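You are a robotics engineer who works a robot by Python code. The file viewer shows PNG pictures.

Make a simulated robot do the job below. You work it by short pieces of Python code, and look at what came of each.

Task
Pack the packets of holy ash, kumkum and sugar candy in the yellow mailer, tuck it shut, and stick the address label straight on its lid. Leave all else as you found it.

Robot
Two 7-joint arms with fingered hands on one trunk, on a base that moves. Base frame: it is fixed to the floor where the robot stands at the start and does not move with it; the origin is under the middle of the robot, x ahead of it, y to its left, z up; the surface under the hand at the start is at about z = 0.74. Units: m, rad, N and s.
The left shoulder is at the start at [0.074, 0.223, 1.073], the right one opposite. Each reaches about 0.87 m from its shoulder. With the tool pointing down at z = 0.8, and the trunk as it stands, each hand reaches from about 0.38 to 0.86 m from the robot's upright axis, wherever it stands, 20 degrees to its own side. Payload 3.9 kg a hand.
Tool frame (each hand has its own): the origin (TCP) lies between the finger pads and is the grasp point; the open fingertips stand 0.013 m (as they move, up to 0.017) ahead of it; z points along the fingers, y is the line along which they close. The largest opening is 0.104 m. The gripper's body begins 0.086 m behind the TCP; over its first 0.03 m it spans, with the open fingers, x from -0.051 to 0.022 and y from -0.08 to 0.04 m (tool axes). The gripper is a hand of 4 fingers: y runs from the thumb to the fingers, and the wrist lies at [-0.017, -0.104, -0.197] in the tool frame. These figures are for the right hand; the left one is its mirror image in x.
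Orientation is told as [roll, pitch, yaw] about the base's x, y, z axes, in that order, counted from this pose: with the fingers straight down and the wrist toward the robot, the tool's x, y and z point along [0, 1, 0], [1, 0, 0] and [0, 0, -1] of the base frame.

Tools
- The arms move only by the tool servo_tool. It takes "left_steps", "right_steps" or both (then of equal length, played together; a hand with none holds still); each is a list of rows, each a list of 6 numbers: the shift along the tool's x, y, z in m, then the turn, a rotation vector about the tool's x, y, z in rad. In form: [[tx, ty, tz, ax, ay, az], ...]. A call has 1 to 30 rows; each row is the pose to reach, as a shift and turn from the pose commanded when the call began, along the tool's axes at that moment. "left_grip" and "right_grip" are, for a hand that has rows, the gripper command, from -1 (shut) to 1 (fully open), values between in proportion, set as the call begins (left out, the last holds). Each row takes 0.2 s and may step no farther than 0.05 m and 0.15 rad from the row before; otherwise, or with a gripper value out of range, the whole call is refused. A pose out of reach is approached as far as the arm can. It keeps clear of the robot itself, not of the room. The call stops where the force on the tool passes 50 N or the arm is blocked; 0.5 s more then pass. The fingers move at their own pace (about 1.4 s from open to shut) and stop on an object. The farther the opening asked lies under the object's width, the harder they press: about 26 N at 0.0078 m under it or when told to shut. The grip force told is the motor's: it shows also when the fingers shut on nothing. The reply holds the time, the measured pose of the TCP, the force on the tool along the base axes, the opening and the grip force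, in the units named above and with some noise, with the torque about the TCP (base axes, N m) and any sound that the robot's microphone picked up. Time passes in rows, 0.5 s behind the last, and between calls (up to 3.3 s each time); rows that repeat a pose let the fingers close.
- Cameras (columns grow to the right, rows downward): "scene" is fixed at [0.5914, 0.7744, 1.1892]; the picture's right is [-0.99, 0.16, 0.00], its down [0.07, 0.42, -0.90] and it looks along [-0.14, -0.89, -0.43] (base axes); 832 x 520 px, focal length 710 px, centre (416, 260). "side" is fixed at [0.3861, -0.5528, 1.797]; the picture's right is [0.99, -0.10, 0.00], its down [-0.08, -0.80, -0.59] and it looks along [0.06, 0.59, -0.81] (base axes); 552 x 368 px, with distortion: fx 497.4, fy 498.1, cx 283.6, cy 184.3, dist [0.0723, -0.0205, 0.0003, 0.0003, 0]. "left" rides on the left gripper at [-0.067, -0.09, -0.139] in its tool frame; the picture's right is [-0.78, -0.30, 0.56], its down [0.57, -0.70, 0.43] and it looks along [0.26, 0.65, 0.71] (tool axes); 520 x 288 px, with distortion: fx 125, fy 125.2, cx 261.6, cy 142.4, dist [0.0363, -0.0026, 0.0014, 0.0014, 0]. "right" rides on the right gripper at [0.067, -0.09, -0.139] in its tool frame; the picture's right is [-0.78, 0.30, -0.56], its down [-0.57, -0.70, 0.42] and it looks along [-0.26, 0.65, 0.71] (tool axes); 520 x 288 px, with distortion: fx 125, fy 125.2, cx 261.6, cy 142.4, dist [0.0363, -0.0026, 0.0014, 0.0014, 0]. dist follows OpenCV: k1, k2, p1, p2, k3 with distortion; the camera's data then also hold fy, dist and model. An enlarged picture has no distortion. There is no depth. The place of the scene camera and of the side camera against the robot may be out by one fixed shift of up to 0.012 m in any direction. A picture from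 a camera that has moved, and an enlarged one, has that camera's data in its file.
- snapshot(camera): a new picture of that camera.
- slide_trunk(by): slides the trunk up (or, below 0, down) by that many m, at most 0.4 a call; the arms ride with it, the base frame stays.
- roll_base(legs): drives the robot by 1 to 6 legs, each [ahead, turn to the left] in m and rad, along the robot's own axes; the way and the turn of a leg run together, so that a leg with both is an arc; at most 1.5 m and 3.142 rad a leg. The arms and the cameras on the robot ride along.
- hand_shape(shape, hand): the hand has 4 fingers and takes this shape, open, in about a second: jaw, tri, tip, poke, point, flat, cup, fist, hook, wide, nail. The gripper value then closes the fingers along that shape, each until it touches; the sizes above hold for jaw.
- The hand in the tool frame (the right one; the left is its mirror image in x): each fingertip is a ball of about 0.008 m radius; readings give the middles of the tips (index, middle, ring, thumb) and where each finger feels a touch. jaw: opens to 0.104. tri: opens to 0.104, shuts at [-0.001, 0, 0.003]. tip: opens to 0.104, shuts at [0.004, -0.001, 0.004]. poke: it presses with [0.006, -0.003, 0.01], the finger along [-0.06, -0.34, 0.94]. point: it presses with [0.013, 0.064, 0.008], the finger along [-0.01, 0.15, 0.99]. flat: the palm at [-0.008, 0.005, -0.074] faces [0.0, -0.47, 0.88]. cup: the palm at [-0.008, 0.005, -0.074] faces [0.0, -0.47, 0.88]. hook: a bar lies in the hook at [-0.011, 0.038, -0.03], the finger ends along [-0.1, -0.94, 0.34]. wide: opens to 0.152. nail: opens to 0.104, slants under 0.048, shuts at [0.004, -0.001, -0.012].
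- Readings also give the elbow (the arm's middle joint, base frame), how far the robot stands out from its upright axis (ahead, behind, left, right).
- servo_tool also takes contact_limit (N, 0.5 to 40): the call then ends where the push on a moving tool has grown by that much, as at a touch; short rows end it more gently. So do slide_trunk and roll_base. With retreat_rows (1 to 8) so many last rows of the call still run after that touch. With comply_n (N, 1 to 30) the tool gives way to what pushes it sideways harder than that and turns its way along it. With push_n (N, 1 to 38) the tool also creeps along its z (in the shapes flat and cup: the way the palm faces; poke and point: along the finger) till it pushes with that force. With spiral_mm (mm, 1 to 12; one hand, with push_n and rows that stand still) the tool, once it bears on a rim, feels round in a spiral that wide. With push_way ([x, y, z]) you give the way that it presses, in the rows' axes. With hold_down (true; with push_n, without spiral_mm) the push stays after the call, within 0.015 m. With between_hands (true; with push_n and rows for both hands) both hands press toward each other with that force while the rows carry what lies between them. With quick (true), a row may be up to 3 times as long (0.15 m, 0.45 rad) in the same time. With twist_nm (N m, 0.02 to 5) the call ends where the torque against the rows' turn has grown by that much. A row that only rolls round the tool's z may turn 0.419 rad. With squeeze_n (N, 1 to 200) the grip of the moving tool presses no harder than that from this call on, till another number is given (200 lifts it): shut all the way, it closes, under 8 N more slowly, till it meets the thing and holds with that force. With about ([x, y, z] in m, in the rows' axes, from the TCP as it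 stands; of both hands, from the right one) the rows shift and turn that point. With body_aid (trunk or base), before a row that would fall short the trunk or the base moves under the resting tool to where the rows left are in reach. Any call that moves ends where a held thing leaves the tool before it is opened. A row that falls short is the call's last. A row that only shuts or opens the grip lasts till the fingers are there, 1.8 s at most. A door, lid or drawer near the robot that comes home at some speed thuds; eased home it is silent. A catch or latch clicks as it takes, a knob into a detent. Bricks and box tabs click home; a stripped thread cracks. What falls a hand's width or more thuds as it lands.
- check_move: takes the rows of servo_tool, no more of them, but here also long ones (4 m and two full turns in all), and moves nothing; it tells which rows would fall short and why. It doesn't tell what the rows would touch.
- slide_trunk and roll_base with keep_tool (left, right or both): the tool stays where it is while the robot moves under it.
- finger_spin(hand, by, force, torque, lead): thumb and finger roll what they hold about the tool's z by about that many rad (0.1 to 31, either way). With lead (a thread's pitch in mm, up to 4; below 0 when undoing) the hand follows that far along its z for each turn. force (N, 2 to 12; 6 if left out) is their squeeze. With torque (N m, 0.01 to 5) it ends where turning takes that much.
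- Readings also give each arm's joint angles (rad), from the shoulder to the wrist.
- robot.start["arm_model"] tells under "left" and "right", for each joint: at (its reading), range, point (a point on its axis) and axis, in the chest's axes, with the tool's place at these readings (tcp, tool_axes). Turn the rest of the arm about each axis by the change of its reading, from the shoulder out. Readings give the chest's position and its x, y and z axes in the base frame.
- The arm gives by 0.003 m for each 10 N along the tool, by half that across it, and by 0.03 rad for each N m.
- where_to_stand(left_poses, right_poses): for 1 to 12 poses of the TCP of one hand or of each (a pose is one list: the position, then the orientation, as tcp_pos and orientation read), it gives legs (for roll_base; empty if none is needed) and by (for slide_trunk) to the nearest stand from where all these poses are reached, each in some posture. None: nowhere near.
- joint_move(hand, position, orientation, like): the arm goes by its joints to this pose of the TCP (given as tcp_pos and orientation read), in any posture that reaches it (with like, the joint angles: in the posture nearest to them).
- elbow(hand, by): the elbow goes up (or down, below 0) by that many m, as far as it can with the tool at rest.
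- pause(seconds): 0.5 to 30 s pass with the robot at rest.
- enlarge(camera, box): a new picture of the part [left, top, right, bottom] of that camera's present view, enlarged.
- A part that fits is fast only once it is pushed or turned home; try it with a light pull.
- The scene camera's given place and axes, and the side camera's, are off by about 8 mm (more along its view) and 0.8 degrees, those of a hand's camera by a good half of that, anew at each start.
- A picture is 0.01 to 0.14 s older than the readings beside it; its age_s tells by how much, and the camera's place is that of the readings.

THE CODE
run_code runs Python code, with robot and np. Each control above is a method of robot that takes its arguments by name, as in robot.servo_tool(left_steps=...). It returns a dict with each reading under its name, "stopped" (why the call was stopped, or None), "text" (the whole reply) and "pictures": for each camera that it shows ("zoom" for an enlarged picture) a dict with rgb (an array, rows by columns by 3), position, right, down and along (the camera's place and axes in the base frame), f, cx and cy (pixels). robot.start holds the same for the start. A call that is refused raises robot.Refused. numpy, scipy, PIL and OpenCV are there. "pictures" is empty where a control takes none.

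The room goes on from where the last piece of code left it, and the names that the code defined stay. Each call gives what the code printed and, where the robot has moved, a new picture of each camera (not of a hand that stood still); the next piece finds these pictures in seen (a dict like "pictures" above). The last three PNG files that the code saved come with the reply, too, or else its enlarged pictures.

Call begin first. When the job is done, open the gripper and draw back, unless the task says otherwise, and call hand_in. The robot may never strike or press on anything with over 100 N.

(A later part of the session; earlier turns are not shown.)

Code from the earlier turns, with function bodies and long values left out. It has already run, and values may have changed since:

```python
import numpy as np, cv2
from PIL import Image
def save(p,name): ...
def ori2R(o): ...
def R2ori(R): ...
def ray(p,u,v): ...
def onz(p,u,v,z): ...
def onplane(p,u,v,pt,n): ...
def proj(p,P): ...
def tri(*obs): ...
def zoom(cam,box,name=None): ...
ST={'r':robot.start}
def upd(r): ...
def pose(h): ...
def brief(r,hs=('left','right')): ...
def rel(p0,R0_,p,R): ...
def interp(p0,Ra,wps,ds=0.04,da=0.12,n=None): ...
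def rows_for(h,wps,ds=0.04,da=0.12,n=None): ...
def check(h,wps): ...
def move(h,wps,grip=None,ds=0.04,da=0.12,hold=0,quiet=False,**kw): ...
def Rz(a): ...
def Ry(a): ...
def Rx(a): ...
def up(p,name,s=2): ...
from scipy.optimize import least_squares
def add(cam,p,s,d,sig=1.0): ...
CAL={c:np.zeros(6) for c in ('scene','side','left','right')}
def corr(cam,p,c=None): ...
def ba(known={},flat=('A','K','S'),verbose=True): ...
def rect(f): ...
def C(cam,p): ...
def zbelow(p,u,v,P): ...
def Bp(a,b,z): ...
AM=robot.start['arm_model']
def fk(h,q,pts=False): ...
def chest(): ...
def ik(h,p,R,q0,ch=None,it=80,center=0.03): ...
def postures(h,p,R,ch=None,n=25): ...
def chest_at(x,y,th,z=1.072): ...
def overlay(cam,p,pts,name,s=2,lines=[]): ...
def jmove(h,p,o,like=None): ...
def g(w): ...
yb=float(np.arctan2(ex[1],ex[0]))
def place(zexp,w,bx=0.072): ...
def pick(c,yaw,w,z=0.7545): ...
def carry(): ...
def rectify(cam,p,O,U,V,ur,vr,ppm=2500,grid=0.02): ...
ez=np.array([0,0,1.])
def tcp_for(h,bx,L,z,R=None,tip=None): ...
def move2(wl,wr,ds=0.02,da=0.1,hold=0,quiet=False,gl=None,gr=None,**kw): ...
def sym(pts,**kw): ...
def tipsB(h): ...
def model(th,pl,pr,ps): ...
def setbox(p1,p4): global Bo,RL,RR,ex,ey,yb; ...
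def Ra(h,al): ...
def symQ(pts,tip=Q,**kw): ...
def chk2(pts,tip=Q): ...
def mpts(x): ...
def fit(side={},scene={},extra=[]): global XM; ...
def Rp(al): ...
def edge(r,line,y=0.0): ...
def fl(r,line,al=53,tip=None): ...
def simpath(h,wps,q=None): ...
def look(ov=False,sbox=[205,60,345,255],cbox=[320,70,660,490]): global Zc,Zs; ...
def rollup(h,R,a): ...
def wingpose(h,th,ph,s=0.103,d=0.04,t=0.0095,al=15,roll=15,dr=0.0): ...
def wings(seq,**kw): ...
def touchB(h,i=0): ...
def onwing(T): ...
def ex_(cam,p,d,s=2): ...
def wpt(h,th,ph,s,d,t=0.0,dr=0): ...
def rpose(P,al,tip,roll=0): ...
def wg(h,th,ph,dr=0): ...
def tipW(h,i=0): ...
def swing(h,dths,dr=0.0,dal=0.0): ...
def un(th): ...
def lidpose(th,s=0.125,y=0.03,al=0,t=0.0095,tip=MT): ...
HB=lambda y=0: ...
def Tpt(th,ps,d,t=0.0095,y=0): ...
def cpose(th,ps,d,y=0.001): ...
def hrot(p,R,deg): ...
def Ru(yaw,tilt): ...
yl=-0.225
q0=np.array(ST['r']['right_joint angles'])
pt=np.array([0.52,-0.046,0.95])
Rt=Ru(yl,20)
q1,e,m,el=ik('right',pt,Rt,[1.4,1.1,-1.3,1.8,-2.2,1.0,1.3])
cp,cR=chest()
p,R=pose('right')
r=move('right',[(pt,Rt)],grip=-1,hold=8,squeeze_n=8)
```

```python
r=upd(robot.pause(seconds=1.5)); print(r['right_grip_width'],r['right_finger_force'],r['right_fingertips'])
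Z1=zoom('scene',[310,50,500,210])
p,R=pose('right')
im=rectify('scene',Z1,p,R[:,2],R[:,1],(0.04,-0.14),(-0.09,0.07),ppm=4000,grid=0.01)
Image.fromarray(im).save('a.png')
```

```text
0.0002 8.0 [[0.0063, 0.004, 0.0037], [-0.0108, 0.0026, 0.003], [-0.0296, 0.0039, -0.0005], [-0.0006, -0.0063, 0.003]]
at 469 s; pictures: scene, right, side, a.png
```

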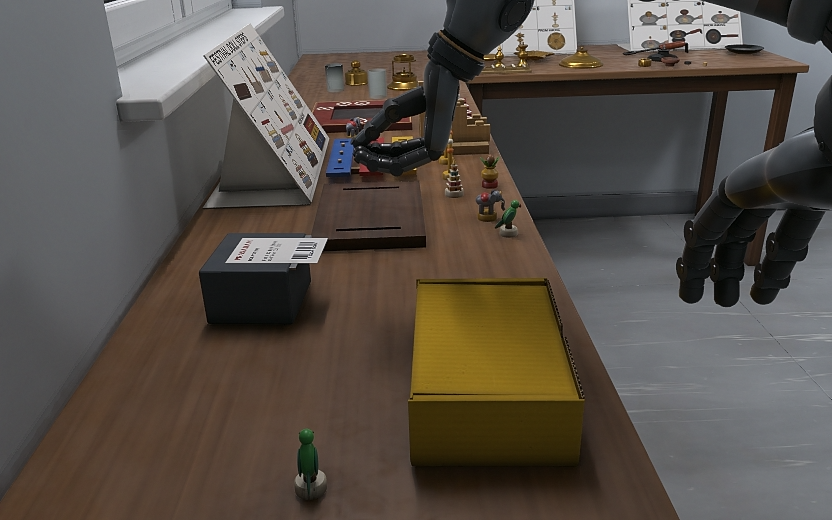

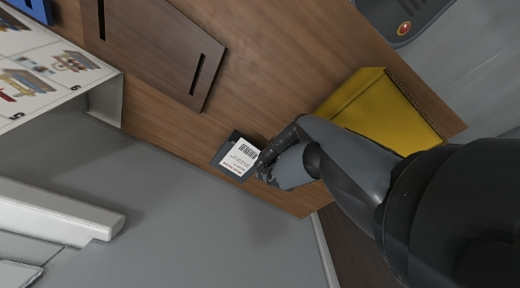

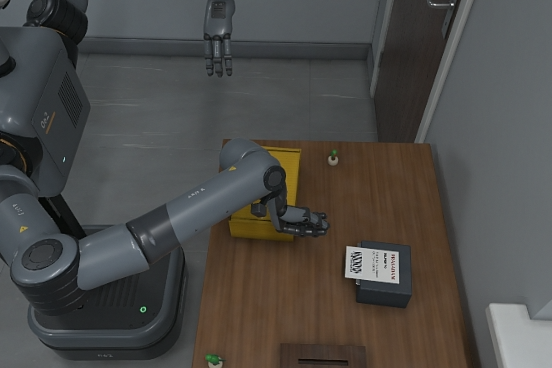

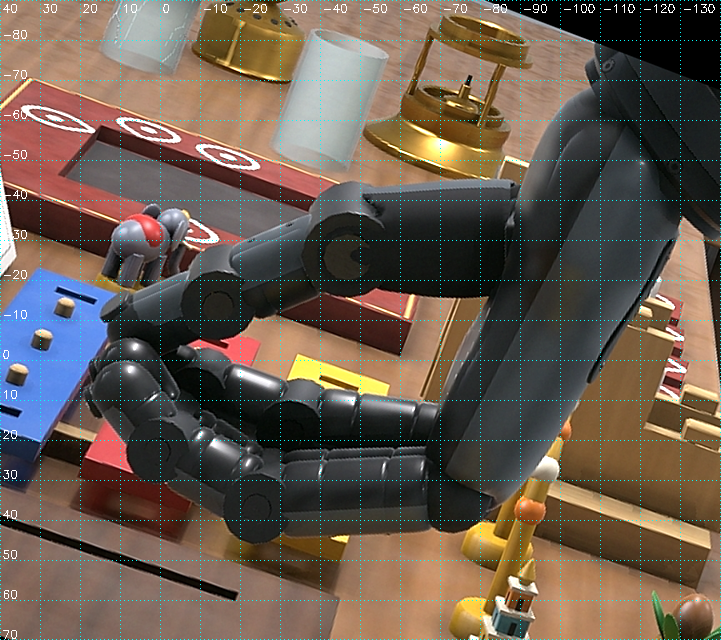

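```python
r=move('right',[(pt,Rt)],grip=g(0.035),hold=4,squeeze_n=15)
print(r['right_fingertips'])
Z1=zoom('scene',[205,215,345,305]); Z2=zoom('side',[332,232,420,300])
dl=np.array([np.cos(yl),np.sin(yl),0]); nl=np.cross(ez,dl)
L0=np.array([0.5815,-0.060,0.8157])
ims=[rectify(c,Z,L0,dl,nl,(-0.02,0.15),(0.065,-0.065),ppm=3600,grid=0.01) for c,Z in (('scene',Z1),('side',Z2))]
Image.fromarray(np.concatenate(ims,1)).save('a.png')
Z3=zoom('right',[200,120,290,195],'b.png')
```

```text
t=472.2 stopped=None
 right: p=[0.5198, -0.0458, 0.9508] o=[-0.003, 1.227, 2.915] F=[-0.1, -0.1, 0.5] T=[0.02, 0.0, 0.03] w=0.0338 ff=0.1
[[0.0086, 0.0252, 0.0036], [-0.0112, 0.0254, 0.0037], [-0.0316, 0.0255, -0.0004], [-0.0003, -0.0258, 0.0027]]
at 474 s; pictures: scene, right, side, a.png, b.png
```

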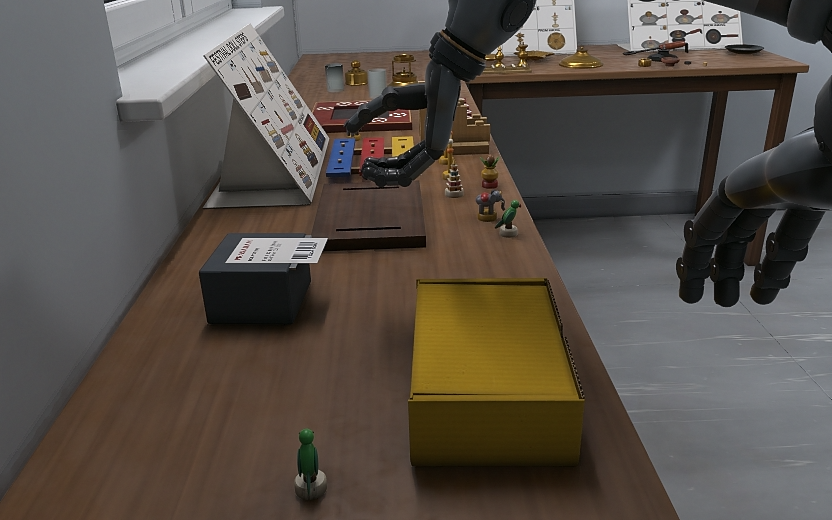

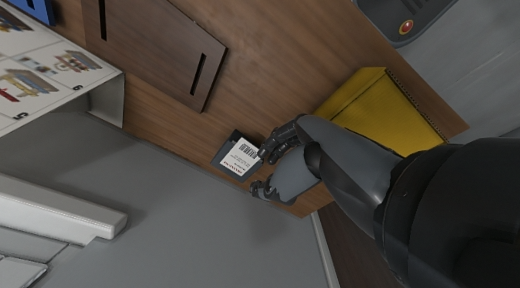

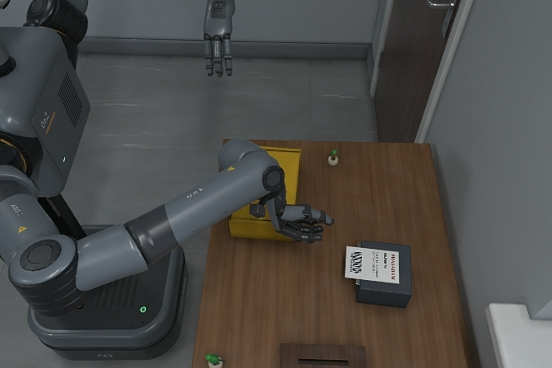

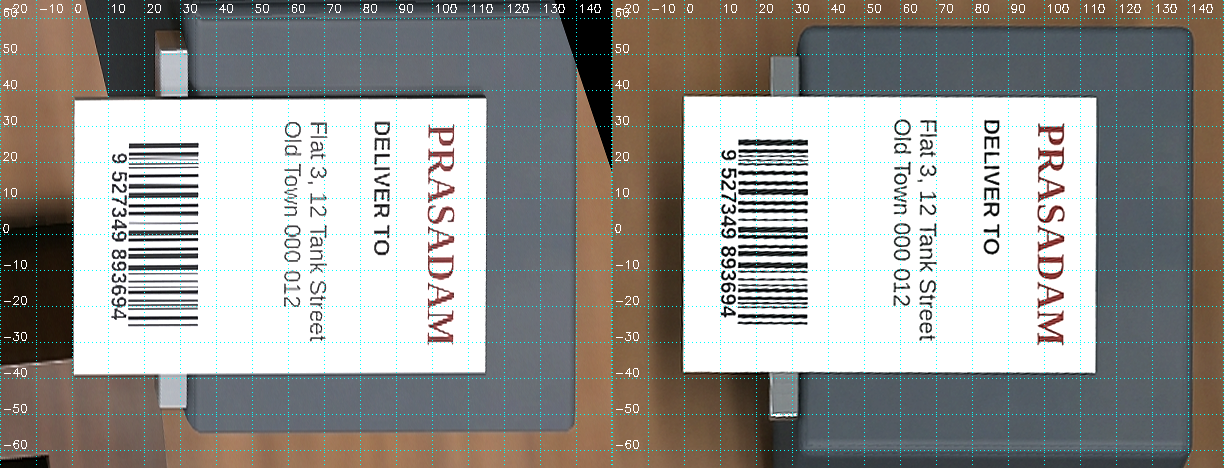

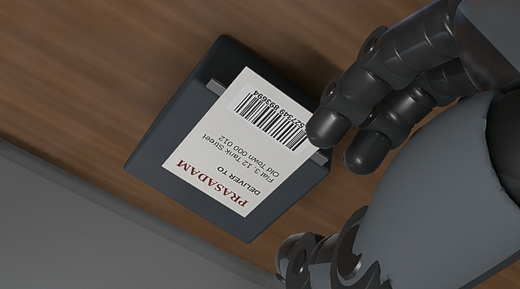

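```python
R0=Ru(yl,0)
def Lp(u,v,dz=0): return L0+u*dl+v*nl+dz*ez
wps=[(Lp(-0.03,-0.002,0.07),R0),(Lp(-0.025,-0.002,0.0),R0)]
check('right',wps)
r=move('right',wps[:1],grip=g(0.024),ds=0.02,da=0.08)
r=move('right',wps[1:],ds=0.01,contact_limit=4)
print(r['right_fingertips'],r['right_joint angles'])
Z1=zoom('scene',[250,180,430,310],'a.png'); Z3=zoom('right',[200,110,320,210],'b.png')
```

```text
right hand would fall short: row 1, 2 (row 1: joint 4 at its end (1 is at the shoulder); short by 0.021 m and 0.838 rad; no clear posture reaches the last pose from here; it does with the base 0.2 m ahead and 0.0 to the left; it does with the tool turned by [0.0, -0.524, -0.035] rad about the base axes; with body_aid the robot looks for a place from which the rows are in reach)
right fingertips at the last pose, as now bent (base frame): [[0.618, -0.028, 0.819], [0.617, -0.048, 0.817], [0.62, -0.069, 0.818], [0.578, -0.039, 0.851]]
t=485.2 stopped=None
 right: p=[0.5371, -0.0433, 0.9] o=[-0.172, 0.74, 0.618] F=[0.6, -0.7, -0.5] T=[0.0, 0.02, 0.0] w=0.0246 ff=0.1
  > right hand out of reach, approached as far as the arm can: row 2 (row 2: the arm is stretched; short by 0.004 m and 0.105 rad)
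t=486.0 stopped=None
 right: p=[0.537, -0.043, 0.9001] o=[-0.171, 0.739, 0.607] F=[-0.8, 0.2, 1.0] T=[0.02, -0.01, 0.01] w=0.0246 ff=0.1
  > right hand out of reach, approached as far as the arm can: row 1 (row 1: the arm is stretched; short by 0.009 m and 0.105 rad)
[[0.0085, 0.0198, 0.0037], [-0.0113, 0.02, 0.0044], [-0.0305, 0.0202, 0.0], [-0.0007, -0.0215, 0.003]] [1.56, 0.374, -0.525, 0.099, -2.473, 1.625, 2.302]
at 487 s; pictures: scene, right, side, a.png, b.png
```

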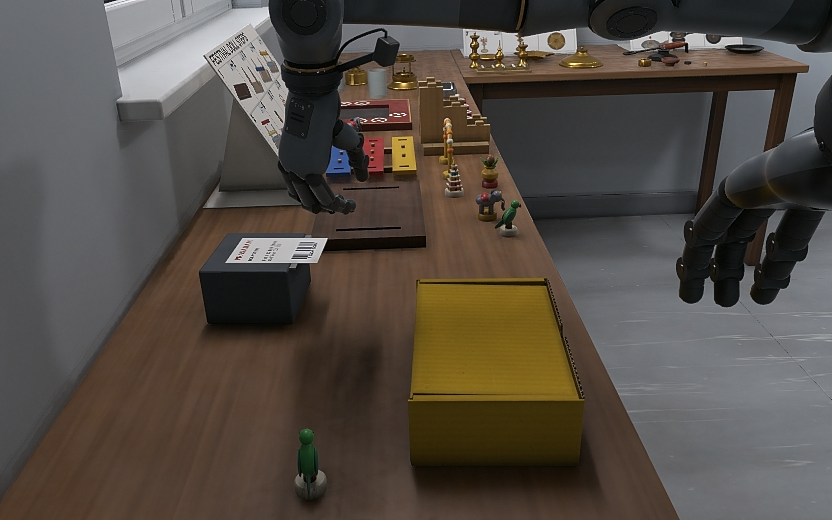

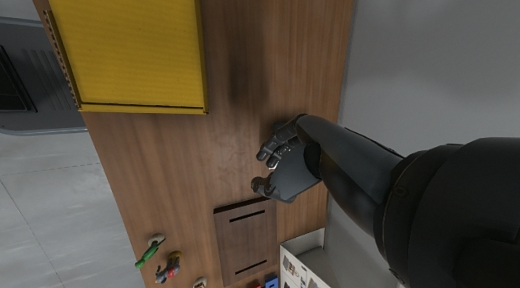

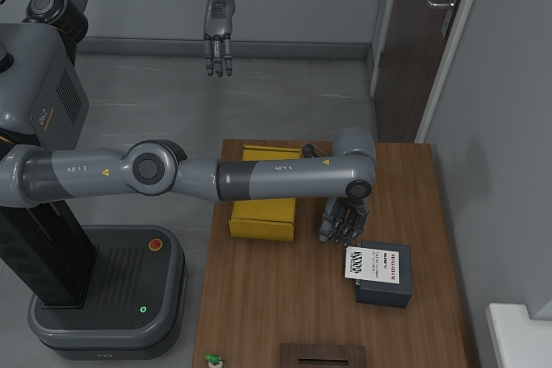

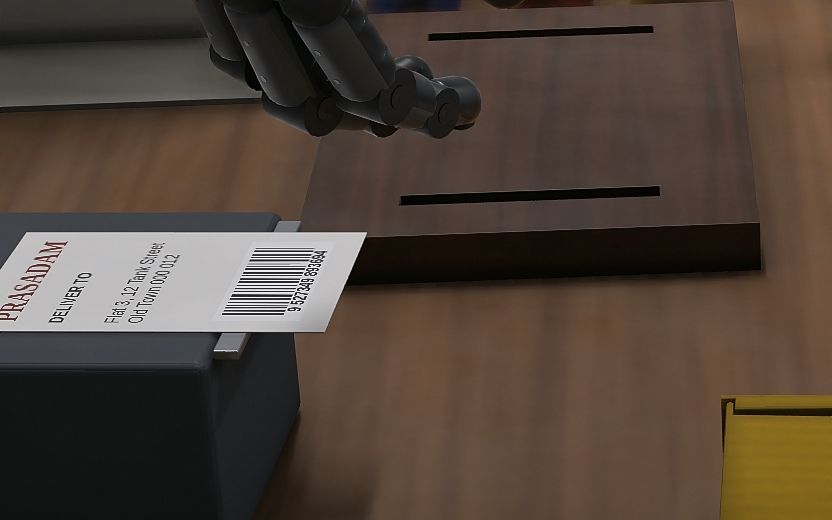

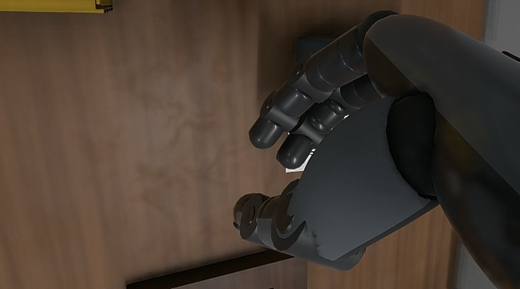

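```python
R0=np.array([[0,1,0],[1,0,0],[0,0,-1]],float)
p,R=pose('right'); print(p,R.round(3))
cp,cR=chest(); t_,R_=fk('right',ST['r']['right_joint angles']); print(cp+cR@t_,(cR@R_).round(3))
RL0=Ru(yl,0)
qa=np.array(ST['r']['right_joint angles']); qb=np.array([1.504,1.262,-1.36,1.625,-1.798,1.148,0.883])
for s_ in np.linspace(0,1,9):
    t_,R_=fk('right',qa+(qb-qa)*s_); print((cp+cR@t_).round(3), (cR@R_[:,2]).round(2))
check('right',[(p+[-0.03,0,0.05],R),(np.array([0.5,-0.04,0.95]),Ru(yl,20))])
```

```text
[ 0.537  -0.043   0.9001] [[-0.656  0.607 -0.448]
 [ 0.744  0.422 -0.518]
 [-0.126 -0.674 -0.728]]
[ 0.5366 -0.0421  0.9016] [[-0.656  0.606 -0.45 ]
 [ 0.745  0.421 -0.518]
 [-0.125 -0.675 -0.727]]
[ 0.537 -0.042  0.902] [-0.45 -0.52 -0.73]
[ 0.574 -0.075  0.954] [-0.2  -0.65 -0.73]
[ 0.598 -0.096  1.001] [ 0.04 -0.75 -0.65]
[ 0.611 -0.105  1.037] [ 0.27 -0.8  -0.53]
[ 0.615 -0.103  1.057] [ 0.48 -0.78 -0.4 ]
[ 0.609 -0.093  1.058] [ 0.65 -0.7  -0.3 ]
[ 0.592 -0.078  1.039] [ 0.79 -0.56 -0.25]
[ 0.563 -0.061  1.005] [ 0.88 -0.39 -0.27]
[ 0.52  -0.043  0.96 ] [ 0.92 -0.21 -0.34]
every row is in reach
right fingertips at the last pose, as now bent (base frame): [[0.495, -0.048, 0.93], [0.5, -0.029, 0.93], [0.5, -0.008, 0.931], [0.51, -0.042, 0.969]]
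at 489 s; pictures: scene, side
```

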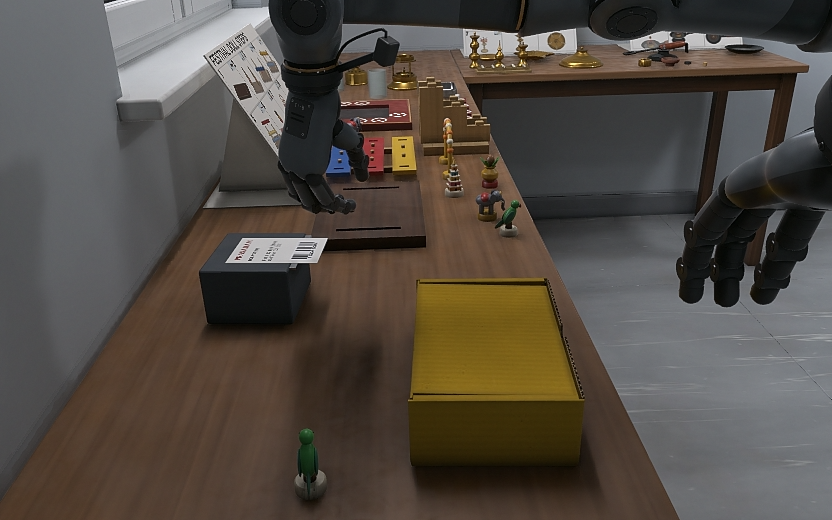

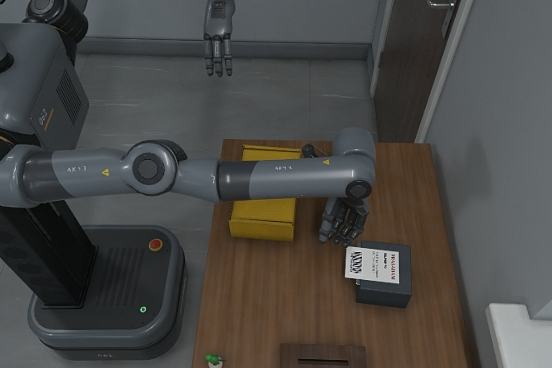

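```python
p,R=pose('right')
r=move('right',[(p+[-0.03,0,0.04],R)],ds=0.02)
r=move('right',[(np.array([0.5,-0.04,0.95]),Ru(yl,20))],ds=0.02,da=0.1)
print(r['right_joint angles'], pose('right')[1].round(3))
wps=[(Lp(-0.03,-0.002,0.07),RL0),(Lp(-0.025,-0.002,0.0),RL0),(Lp(0.0075,-0.002,0.0),RL0)]
check('right',wps)
```

```text
t=492.7 stopped=None
 right: p=[0.5069, -0.0428, 0.9395] o=[-0.17, 0.742, 0.611] F=[0.4, -0.6, 0.7] T=[0.0, 0.03, 0.0] w=0.0246 ff=0.0
t=497.6 stopped=None
 right: p=[0.4996, -0.0403, 0.9519] o=[0.004, 1.222, 2.921] F=[-0.4, -0.1, 0.4] T=[0.01, 0.0, 0.03] w=0.0246 ff=0.2
[1.26, 1.257, -1.052, 1.717, -1.925, 1.283, 0.895] [[-0.222 -0.333  0.916]
 [-0.975  0.075 -0.21 ]
 [ 0.001 -0.94  -0.342]]
every row is in reach
right fingertips at the last pose, as now bent (base frame): [[0.591, -0.073, 0.795], [0.595, -0.054, 0.795], [0.596, -0.033, 0.795], [0.592, -0.064, 0.836]]
at 498 s; pictures: scene, right, side
```

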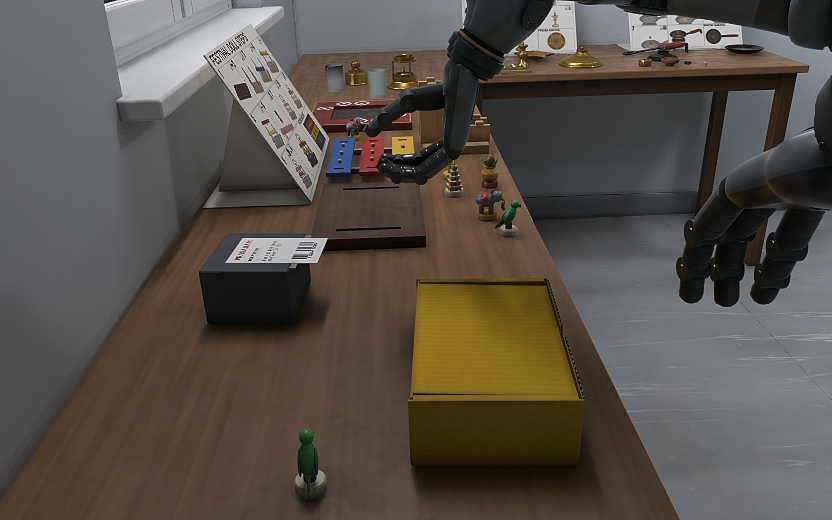

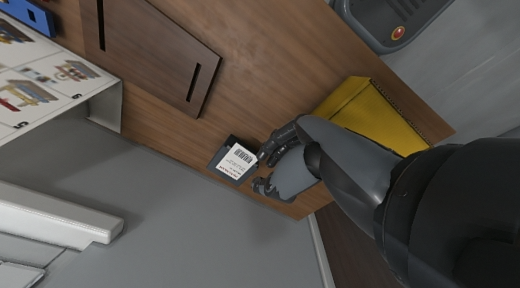

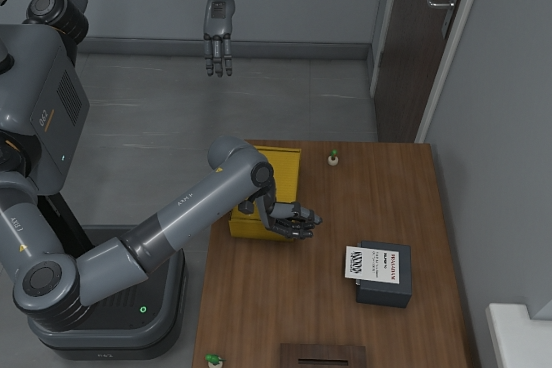

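```python
r=move('right',wps[:1],ds=0.02,da=0.08)
r=move('right',wps[1:2],ds=0.01,contact_limit=4)
print(r['right_fingertips'],r['right_joint angles'],pose('right')[1].round(3))
Z1=zoom('scene',[250,180,430,310]); Z3=zoom('right',[190,120,320,220]); Z2=zoom('side',[290,215,400,300])
p,R=pose('right'); T_=p+np.array(r['right_fingertips'])@R.T
Lc=[Lp(0,0.0382),Lp(0.1145,0.0382),Lp(0.1145,-0.0382),Lp(0,-0.0382)]
print(CAL.keys())
overlay('scene',Z1,list(T_)+Lc,'a.png',s=1); overlay('side',Z2,list(T_)+Lc,'b.png',s=2); overlay('right',Z3,list(T_)+Lc,'c.png',s=2)
```

```text
t=502.2 stopped=None
 right: p=[0.5532, -0.0554, 0.885] o=[-3.061, 1.567, -0.143] F=[-0.3, 0.5, -0.6] T=[-0.01, -0.01, -0.02] w=0.0246 ff=0.0
t=505.6 stopped=None
 right: p=[0.5547, -0.0554, 0.8146] o=[0.13, 1.564, 3.048] F=[0.7, 0.2, 0.1] T=[0.0, 0.0, -0.04] w=0.0246 ff=0.2
[[0.0085, 0.0198, 0.0037], [-0.0113, 0.02, 0.0044], [-0.0305, 0.0202, 0.0], [-0.0007, -0.0215, 0.003]] [1.038, 1.079, -1.182, 1.62, -2.602, 0.895, 1.258] [[-0.222 -0.007  0.975]
 [-0.975  0.001 -0.222]
 [ 0.001 -1.    -0.007]]
dict_keys(['scene', 'side', 'left', 'right'])
at 507 s; pictures: scene, right, side, a.png, b.png, c.png
```

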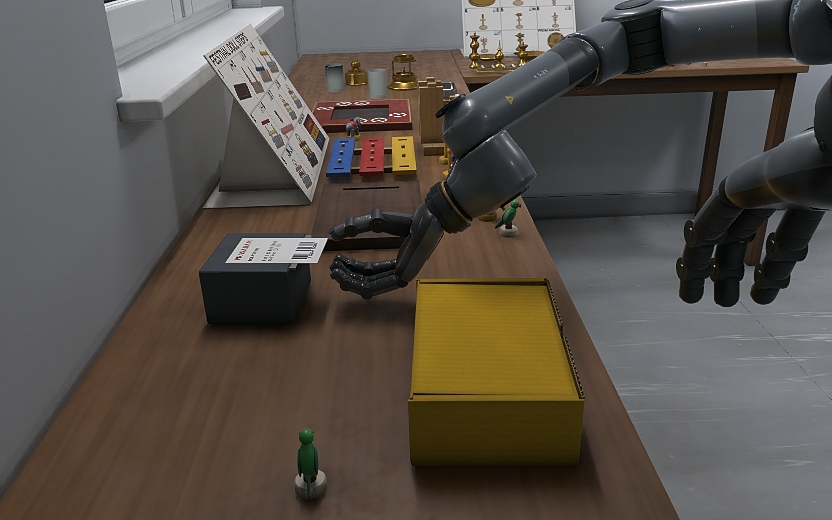

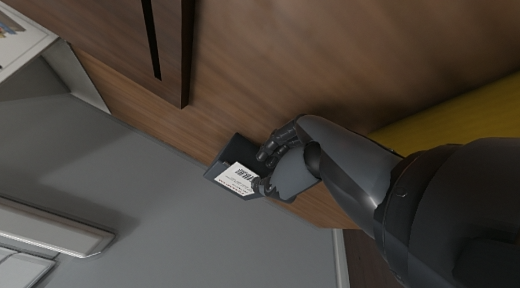

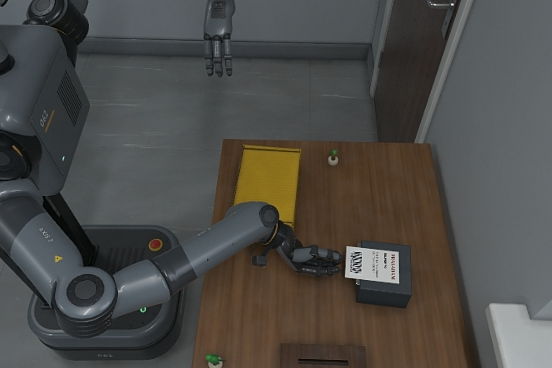

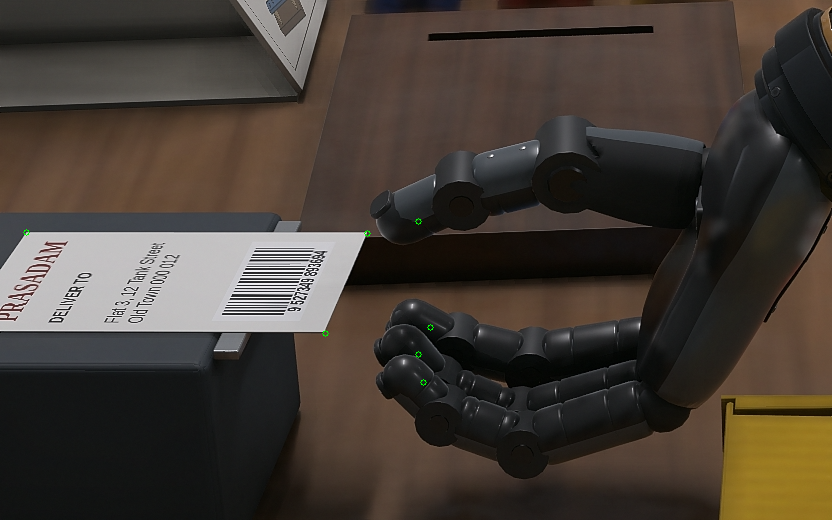

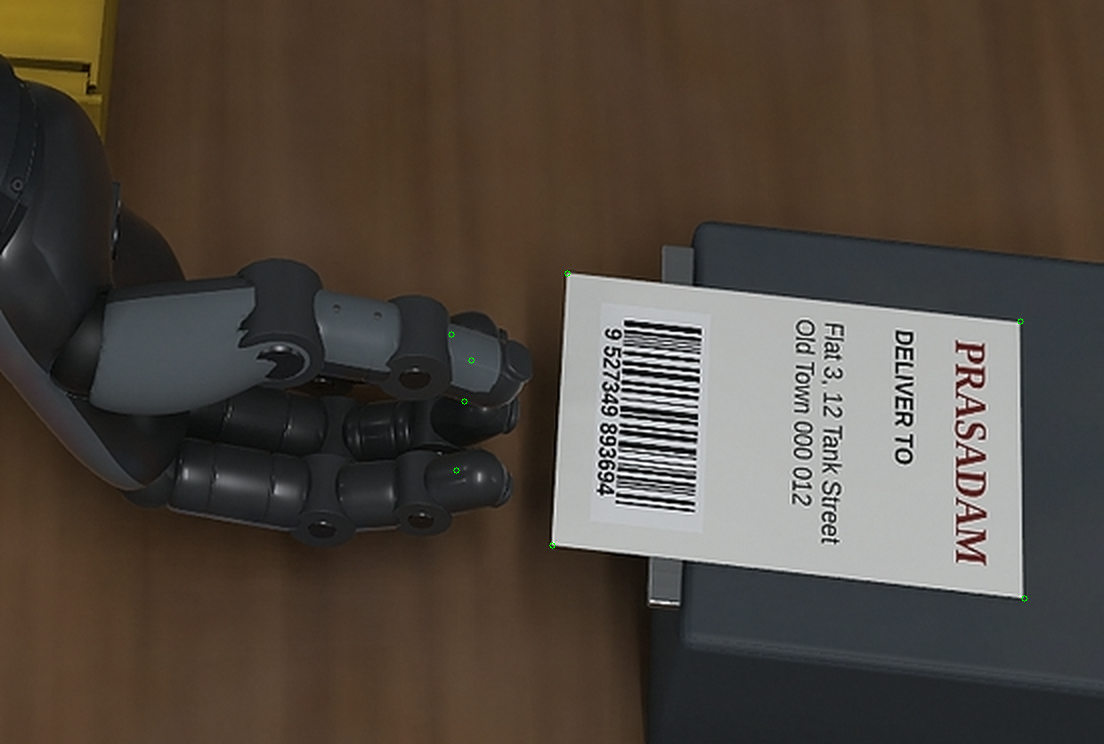

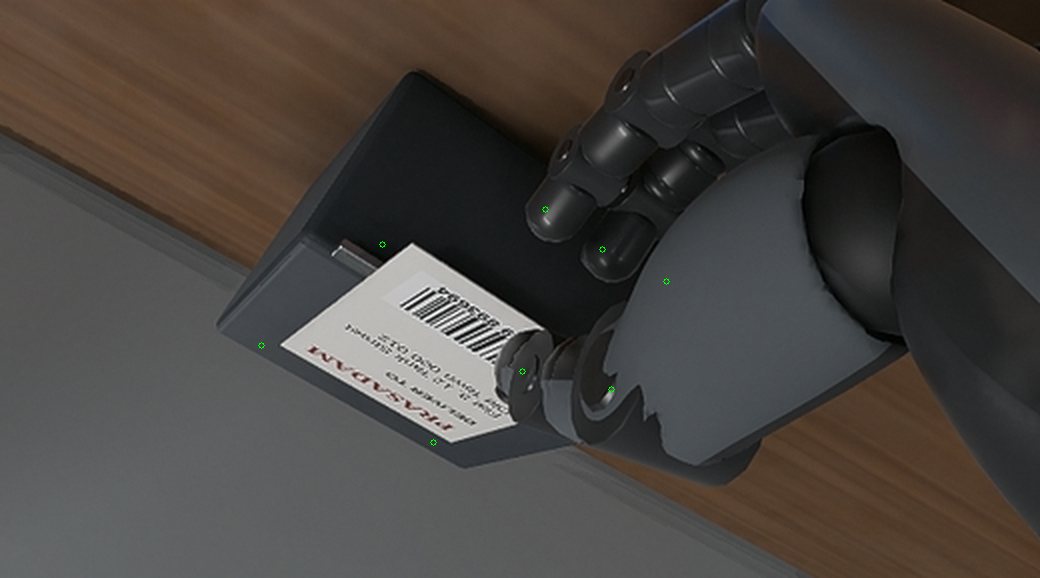

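```python
qc=C('right',Z3)
obs=np.array([[412,243],[281,346],[452,443]])/2+0.25
PP=np.array([Lp(0,-0.0382),Lp(0.1145,-0.0382),Lp(0.1145,0.0382)])
Ml=np.c_[dl,nl,ez]
s_=least_squares(lambda x:np.r_[(proj(qc,PP+Ml@x)-obs).ravel(),x*100],np.zeros(3)); print(s_.x,s_.fun)
qs,qd=C('scene',Z1),C('side',Z2)
s_=least_squares(lambda x:np.r_[proj(qs,T_[0]+Ml@x)[0]-[412,321],proj(qs,T_[1]+Ml@x)[0]-[402,346],proj(qs,T_[2]+Ml@x)[0]-[405,376],proj(qd,T_[0]+Ml@x)[0]-np.array([478,478])/2],np.zeros(3)); print(s_.x,s_.fun)
print(Ml.T@(pose('right')[0]-L0))
r=move('right',[(Lp(-0.004,-0.002,-0.002),RL0)],ds=0.005,contact_limit=2)
Z1=zoom('scene',[270,200,390,300],'a.png'); Z3=zoom('right',[200,130,310,215],'c.png'); Z2=zoom('side',[305,230,390,295],'b.png')
```

```text
[-0.0063  0.0053 -0.0013] [-0.0754  0.3292 -0.2263 -0.3275  0.2985 -0.1543 -0.6276  0.5271 -0.1254]
[ 0.0059 -0.0021  0.0015] [ 0.8814 -0.6965 -0.797   1.6111  0.5635 -0.8726  1.0187 -0.0801]
[-0.0272 -0.0015 -0.0011]
t=510.4 stopped=None
 right: p=[0.5787, -0.0629, 0.8138] o=[-3.107, 1.568, -0.189] F=[0.3, -0.6, 0.8] T=[-0.02, -0.01, 0.0] w=0.0246 ff=0.0
at 512 s; pictures: scene, right, side, a.png, c.png, b.png
```

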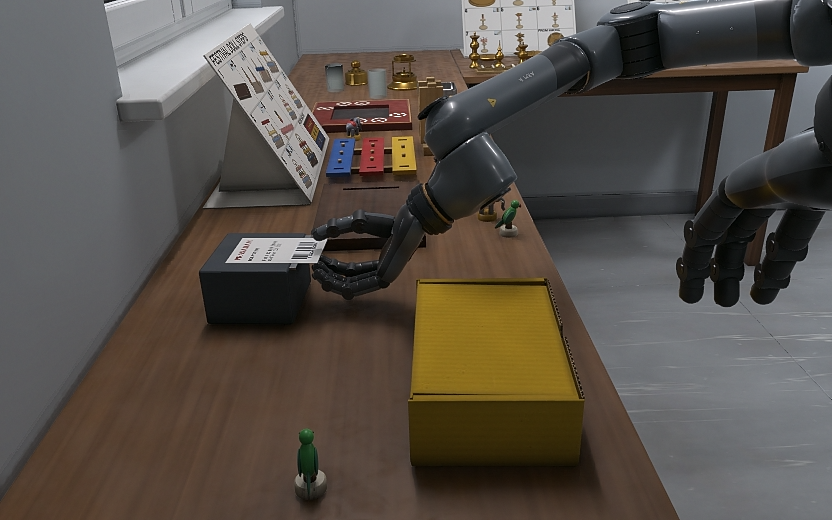

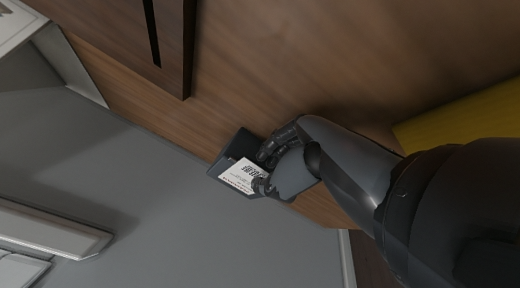

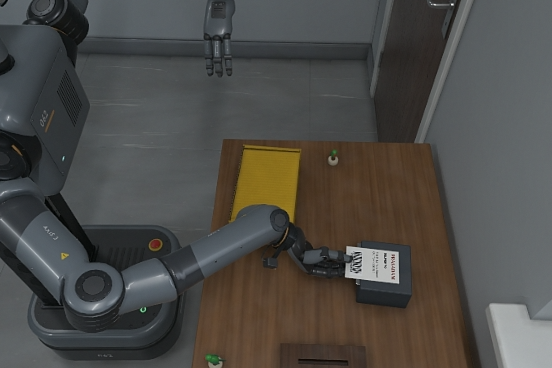

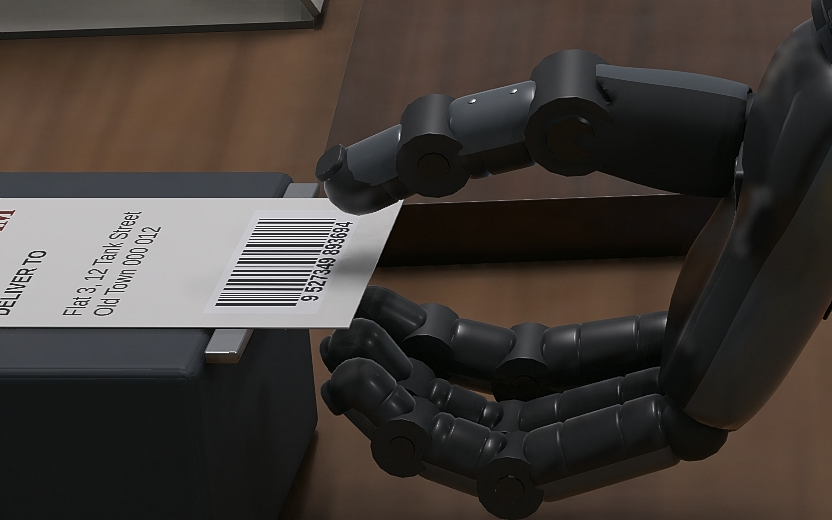

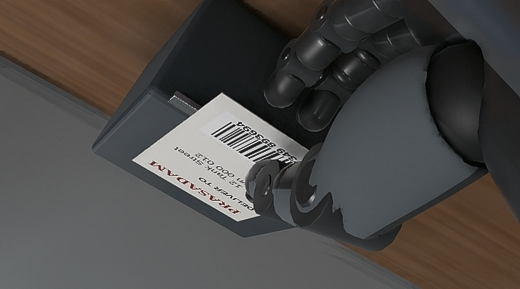

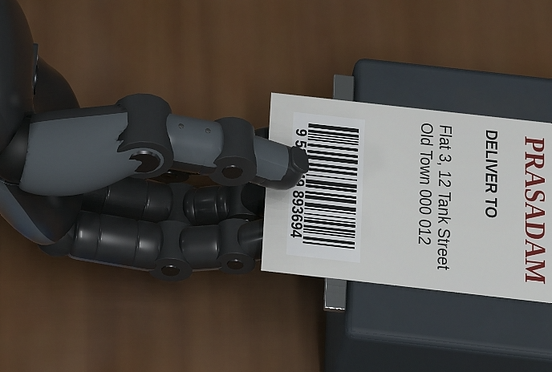

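```python
r=move('right',[(Lp(0.001,0.001,-0.0015),RL0)],ds=0.003,contact_limit=2)
r=move('right',[pose('right')],grip=g(0.007),hold=5,squeeze_n=10)
print(r['right_fingertips'], Ml.T@(pose('right')[0]-L0))
Z1=zoom('scene',[280,215,360,285],'a.png'); Z3=zoom('right',[225,140,295,205],'c.png'); Z2=zoom('side',[320,235,380,290],'b.png')
```

```text
t=514.7 stopped=None
 right: p=[0.5818, -0.0571, 0.8149] o=[-2.968, 1.568, -0.053] F=[0.4, -0.5, -0.2] T=[0.0, 0.0, 0.01] w=0.0246 ff=0.0
t=517.1 stopped=None
 right: p=[0.5817, -0.0575, 0.8149] o=[-3.087, 1.57, -0.172] F=[0.6, 0.0, 0.1] T=[0.02, 0.03, 0.0] w=0.0069 ff=0.0
[[0.0079, 0.0123, 0.0039], [-0.0104, 0.0115, 0.0042], [-0.03, 0.0113, 0.0], [-0.0002, -0.0121, 0.0029]] [-0.0004  0.0025 -0.0008]
at 519 s; pictures: scene, right, side, a.png, c.png, b.png
```

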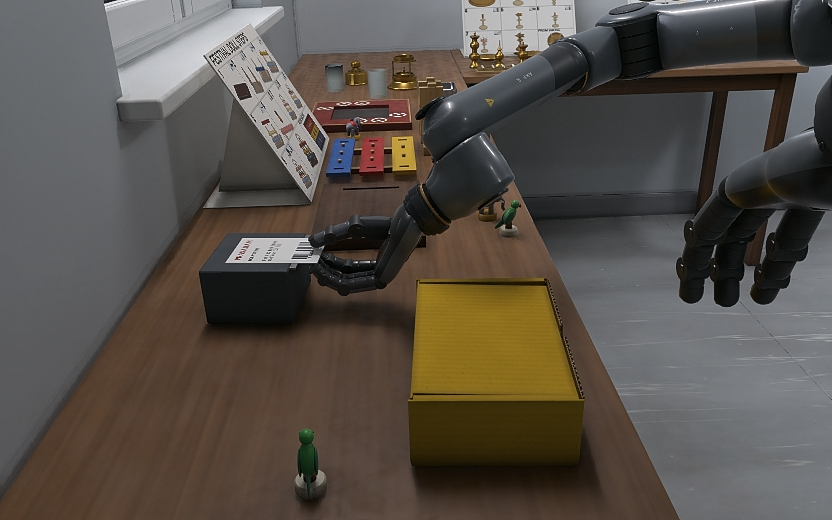

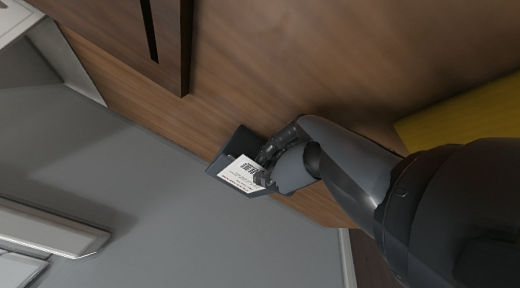

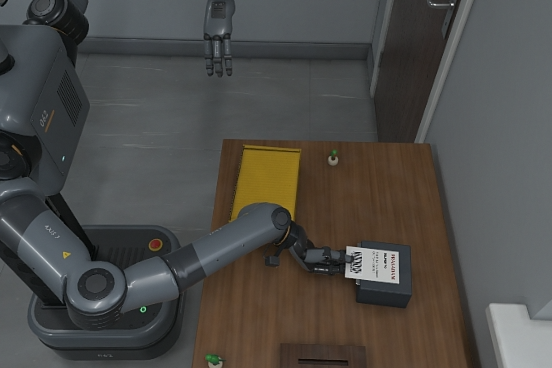

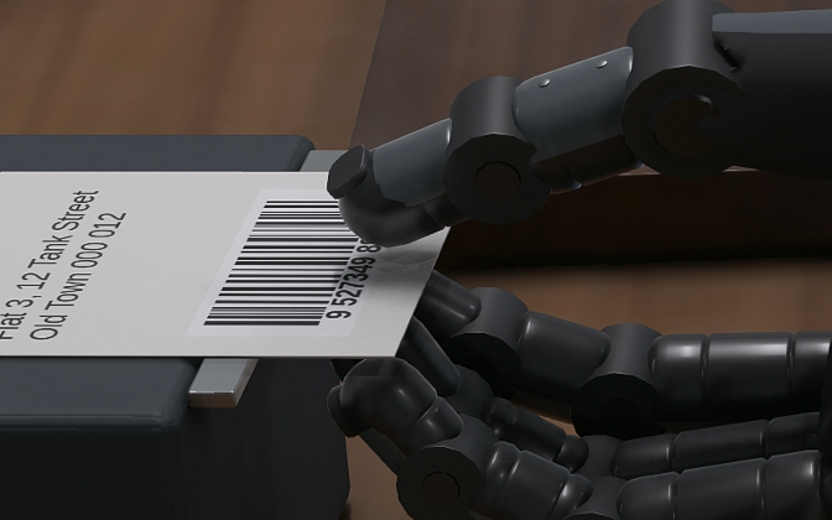

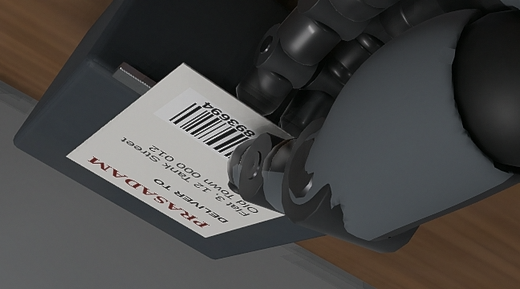

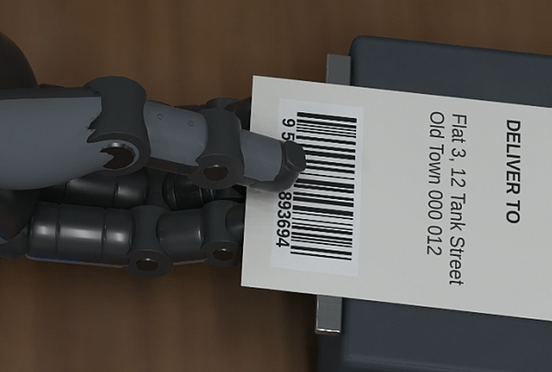

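```python
p,R=pose('right')
r=move('right',[(p+0.002*dl-0.0005*ez,R)],ds=0.002,contact_limit=2)
p,R=pose('right')
r=move('right',[(p,R)],grip=-1,hold=6,squeeze_n=12)
print(r['text'])
Z1=zoom('scene',[200,200,380,320],'a.png'); Z3=zoom('right',[205,130,305,210],'c.png')
```

```text
t=521.4 stopped=None
 right: p=[0.5844, -0.0602, 0.8149] o=[-3.042, 1.57, -0.127] F=[0.6, 0.0, 0.0] T=[0.0, 0.05, -0.01] w=0.0069 ff=0.1
t=523.3 stopped=None
 right: p=[0.585, -0.059, 0.8148] o=[2.444, 1.567, -0.924] F=[1.9, -0.1, 2.2] T=[-0.08, 0.02, 0.0] w=0.0 ff=11.9
  > right_touch: [[0.0077, 0.0001, 0.0032], [-0.0114, -0.0003, 0.0024], [-0.0299, -0.0007, 0.0013], [-0.0003, -0.001, 0.0031]]
t: 523.3
left_tcp_pos: [0.3271, 0.4685, 0.9693]
left_orientation: [0.002, 0.002, -1.692]
left_contact_force: [0.6, -0.5, -0.3]
left_mean force: [0.11, 0.06, -0.15]
left_torque: [-0.01, -0.01, -0.02]
left_grip_width: 0.095
left_finger_force: 0.0
left_shape: jaw
left_fingertips: [[-0.0125, 0.0588, 0.003], [0.0111, 0.0607, 0.0041], [0.0349, 0.0601, -0.0001], [-0.0004, -0.0605, 0.0015]]
left_joint angles: [1.778, 1.852, -1.852, 1.913, -0.661, 1.241, 1.723]
left_elbow: [0.0517, 0.738, 1.1795]
right_tcp_pos: [0.585, -0.059, 0.8148]
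right_orientation: [2.444, 1.567, -0.924]
right_contact_force: [1.9, -0.1, 2.2]
right_mean force: [0.27, -0.37, 1.62]
right_torque: [-0.08, 0.02, 0.0]
right_grip_width: 0.0
right_finger_force: 11.9
right_shape: jaw
right_fingertips: [[0.0065, 0.0062, 0.0032], [-0.0113, 0.0064, 0.0038], [-0.0303, 0.0057, 0.0013], [0.0006, -0.0073, 0.0031]]
right_touch: [[0.0077, 0.0001, 0.0032], [-0.0114, -0.0003, 0.0024], [-0.0299, -0.0007, 0.0013], [-0.0003, -0.001, 0.0031]]
right_joint angles: [1.061, 1.009, -1.176, 1.485, -2.583, 0.848, 1.201]
right_elbow: [0.1277, -0.1809, 1.0318]
right joints allow a turn about the tool's z of: [3.491, -2.443]
trunk travel left (down, up): [-0.529, 0.411]
robot x, y, heading: [-0.1221, 0.2616, -0.115]
stands out: [0.757, 0.235, 0.563, 0.478]
chest position: [-0.1258, 0.2603, 1.0724]
chest axes: [[0.9937, -0.1125, 0.0001], [0.1125, 0.9937, -0.0001], [-0.0001, 0.0001, 1.0]]
at 524 s; pictures: scene, right, side, a.png, c.png
```

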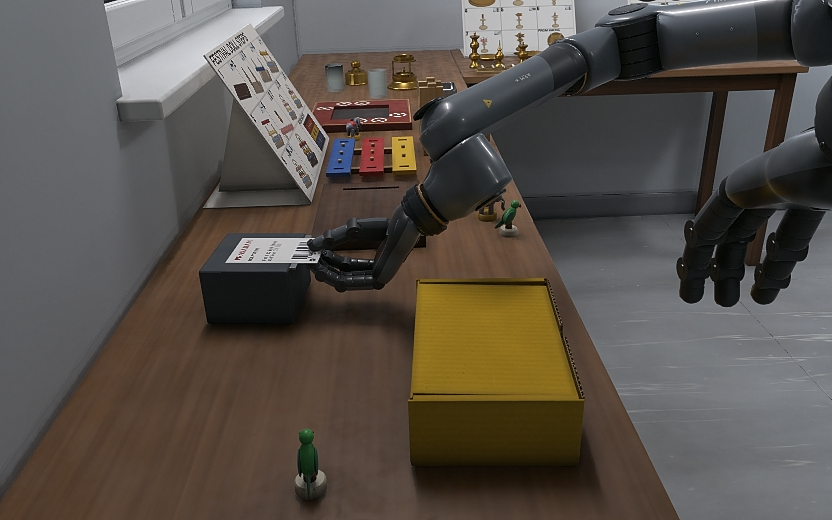

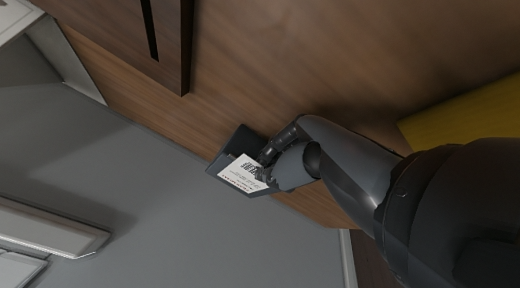

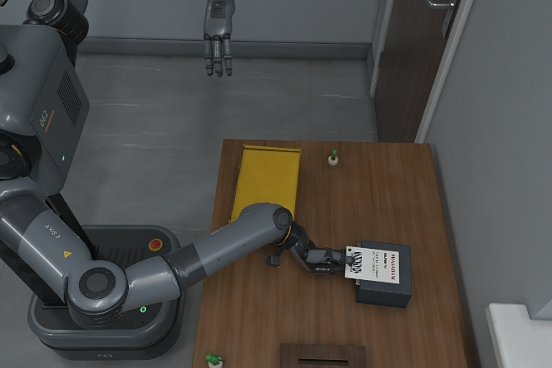

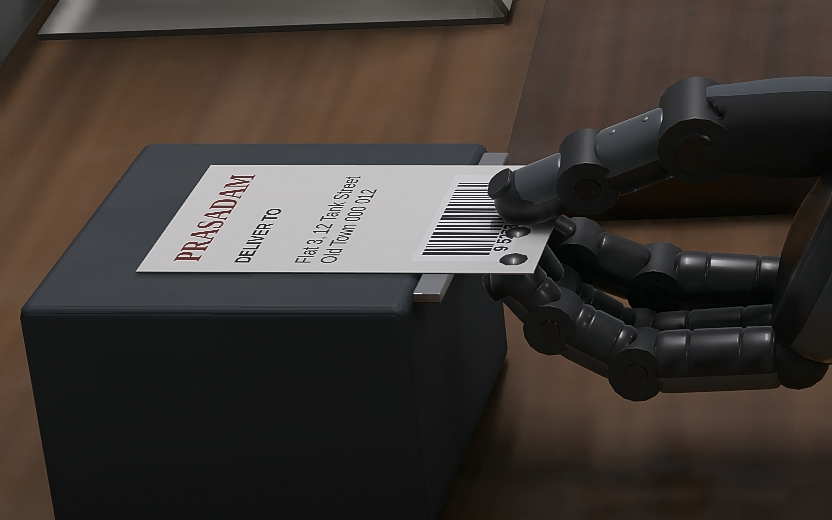

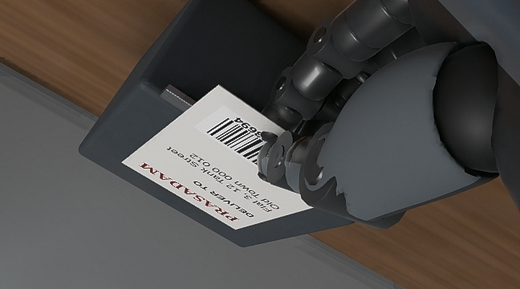

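```python
p,R=pose('right')
r=move('right',[(p+0.006*ez-0.004*dl,R)],ds=0.001,hold=2,contact_limit=8)
print(r['right_mean force'] if 'right_mean force' in r else None, r['right_fingertips'])
Z1=zoom('scene',[190,200,380,330],'a.png'); Z3=zoom('right',[205,130,305,210],'c.png')
```

```text
t=528.5 stopped=None
 right: p=[0.5795, -0.0573, 0.8196] o=[-3.046, 1.569, -0.131] F=[0.1, -0.2, -0.2] T=[-0.03, 0.03, 0.05] w=0.0 ff=12.4
  > right_touch: [[0.0079, 0.0017, 0.0033], [-0.01, -0.0011, 0.0023], [-0.0288, -0.0035, -0.0004], [-0.001, 0.0, 0.0026]]
[-0.49, 0.42, 0.08] [[0.007, 0.0068, 0.0046], [-0.0113, 0.0053, 0.0031], [-0.0298, 0.0031, -0.0009], [0.0004, -0.0059, 0.0024]]
at 530 s; pictures: scene, right, side, a.png, c.png
```

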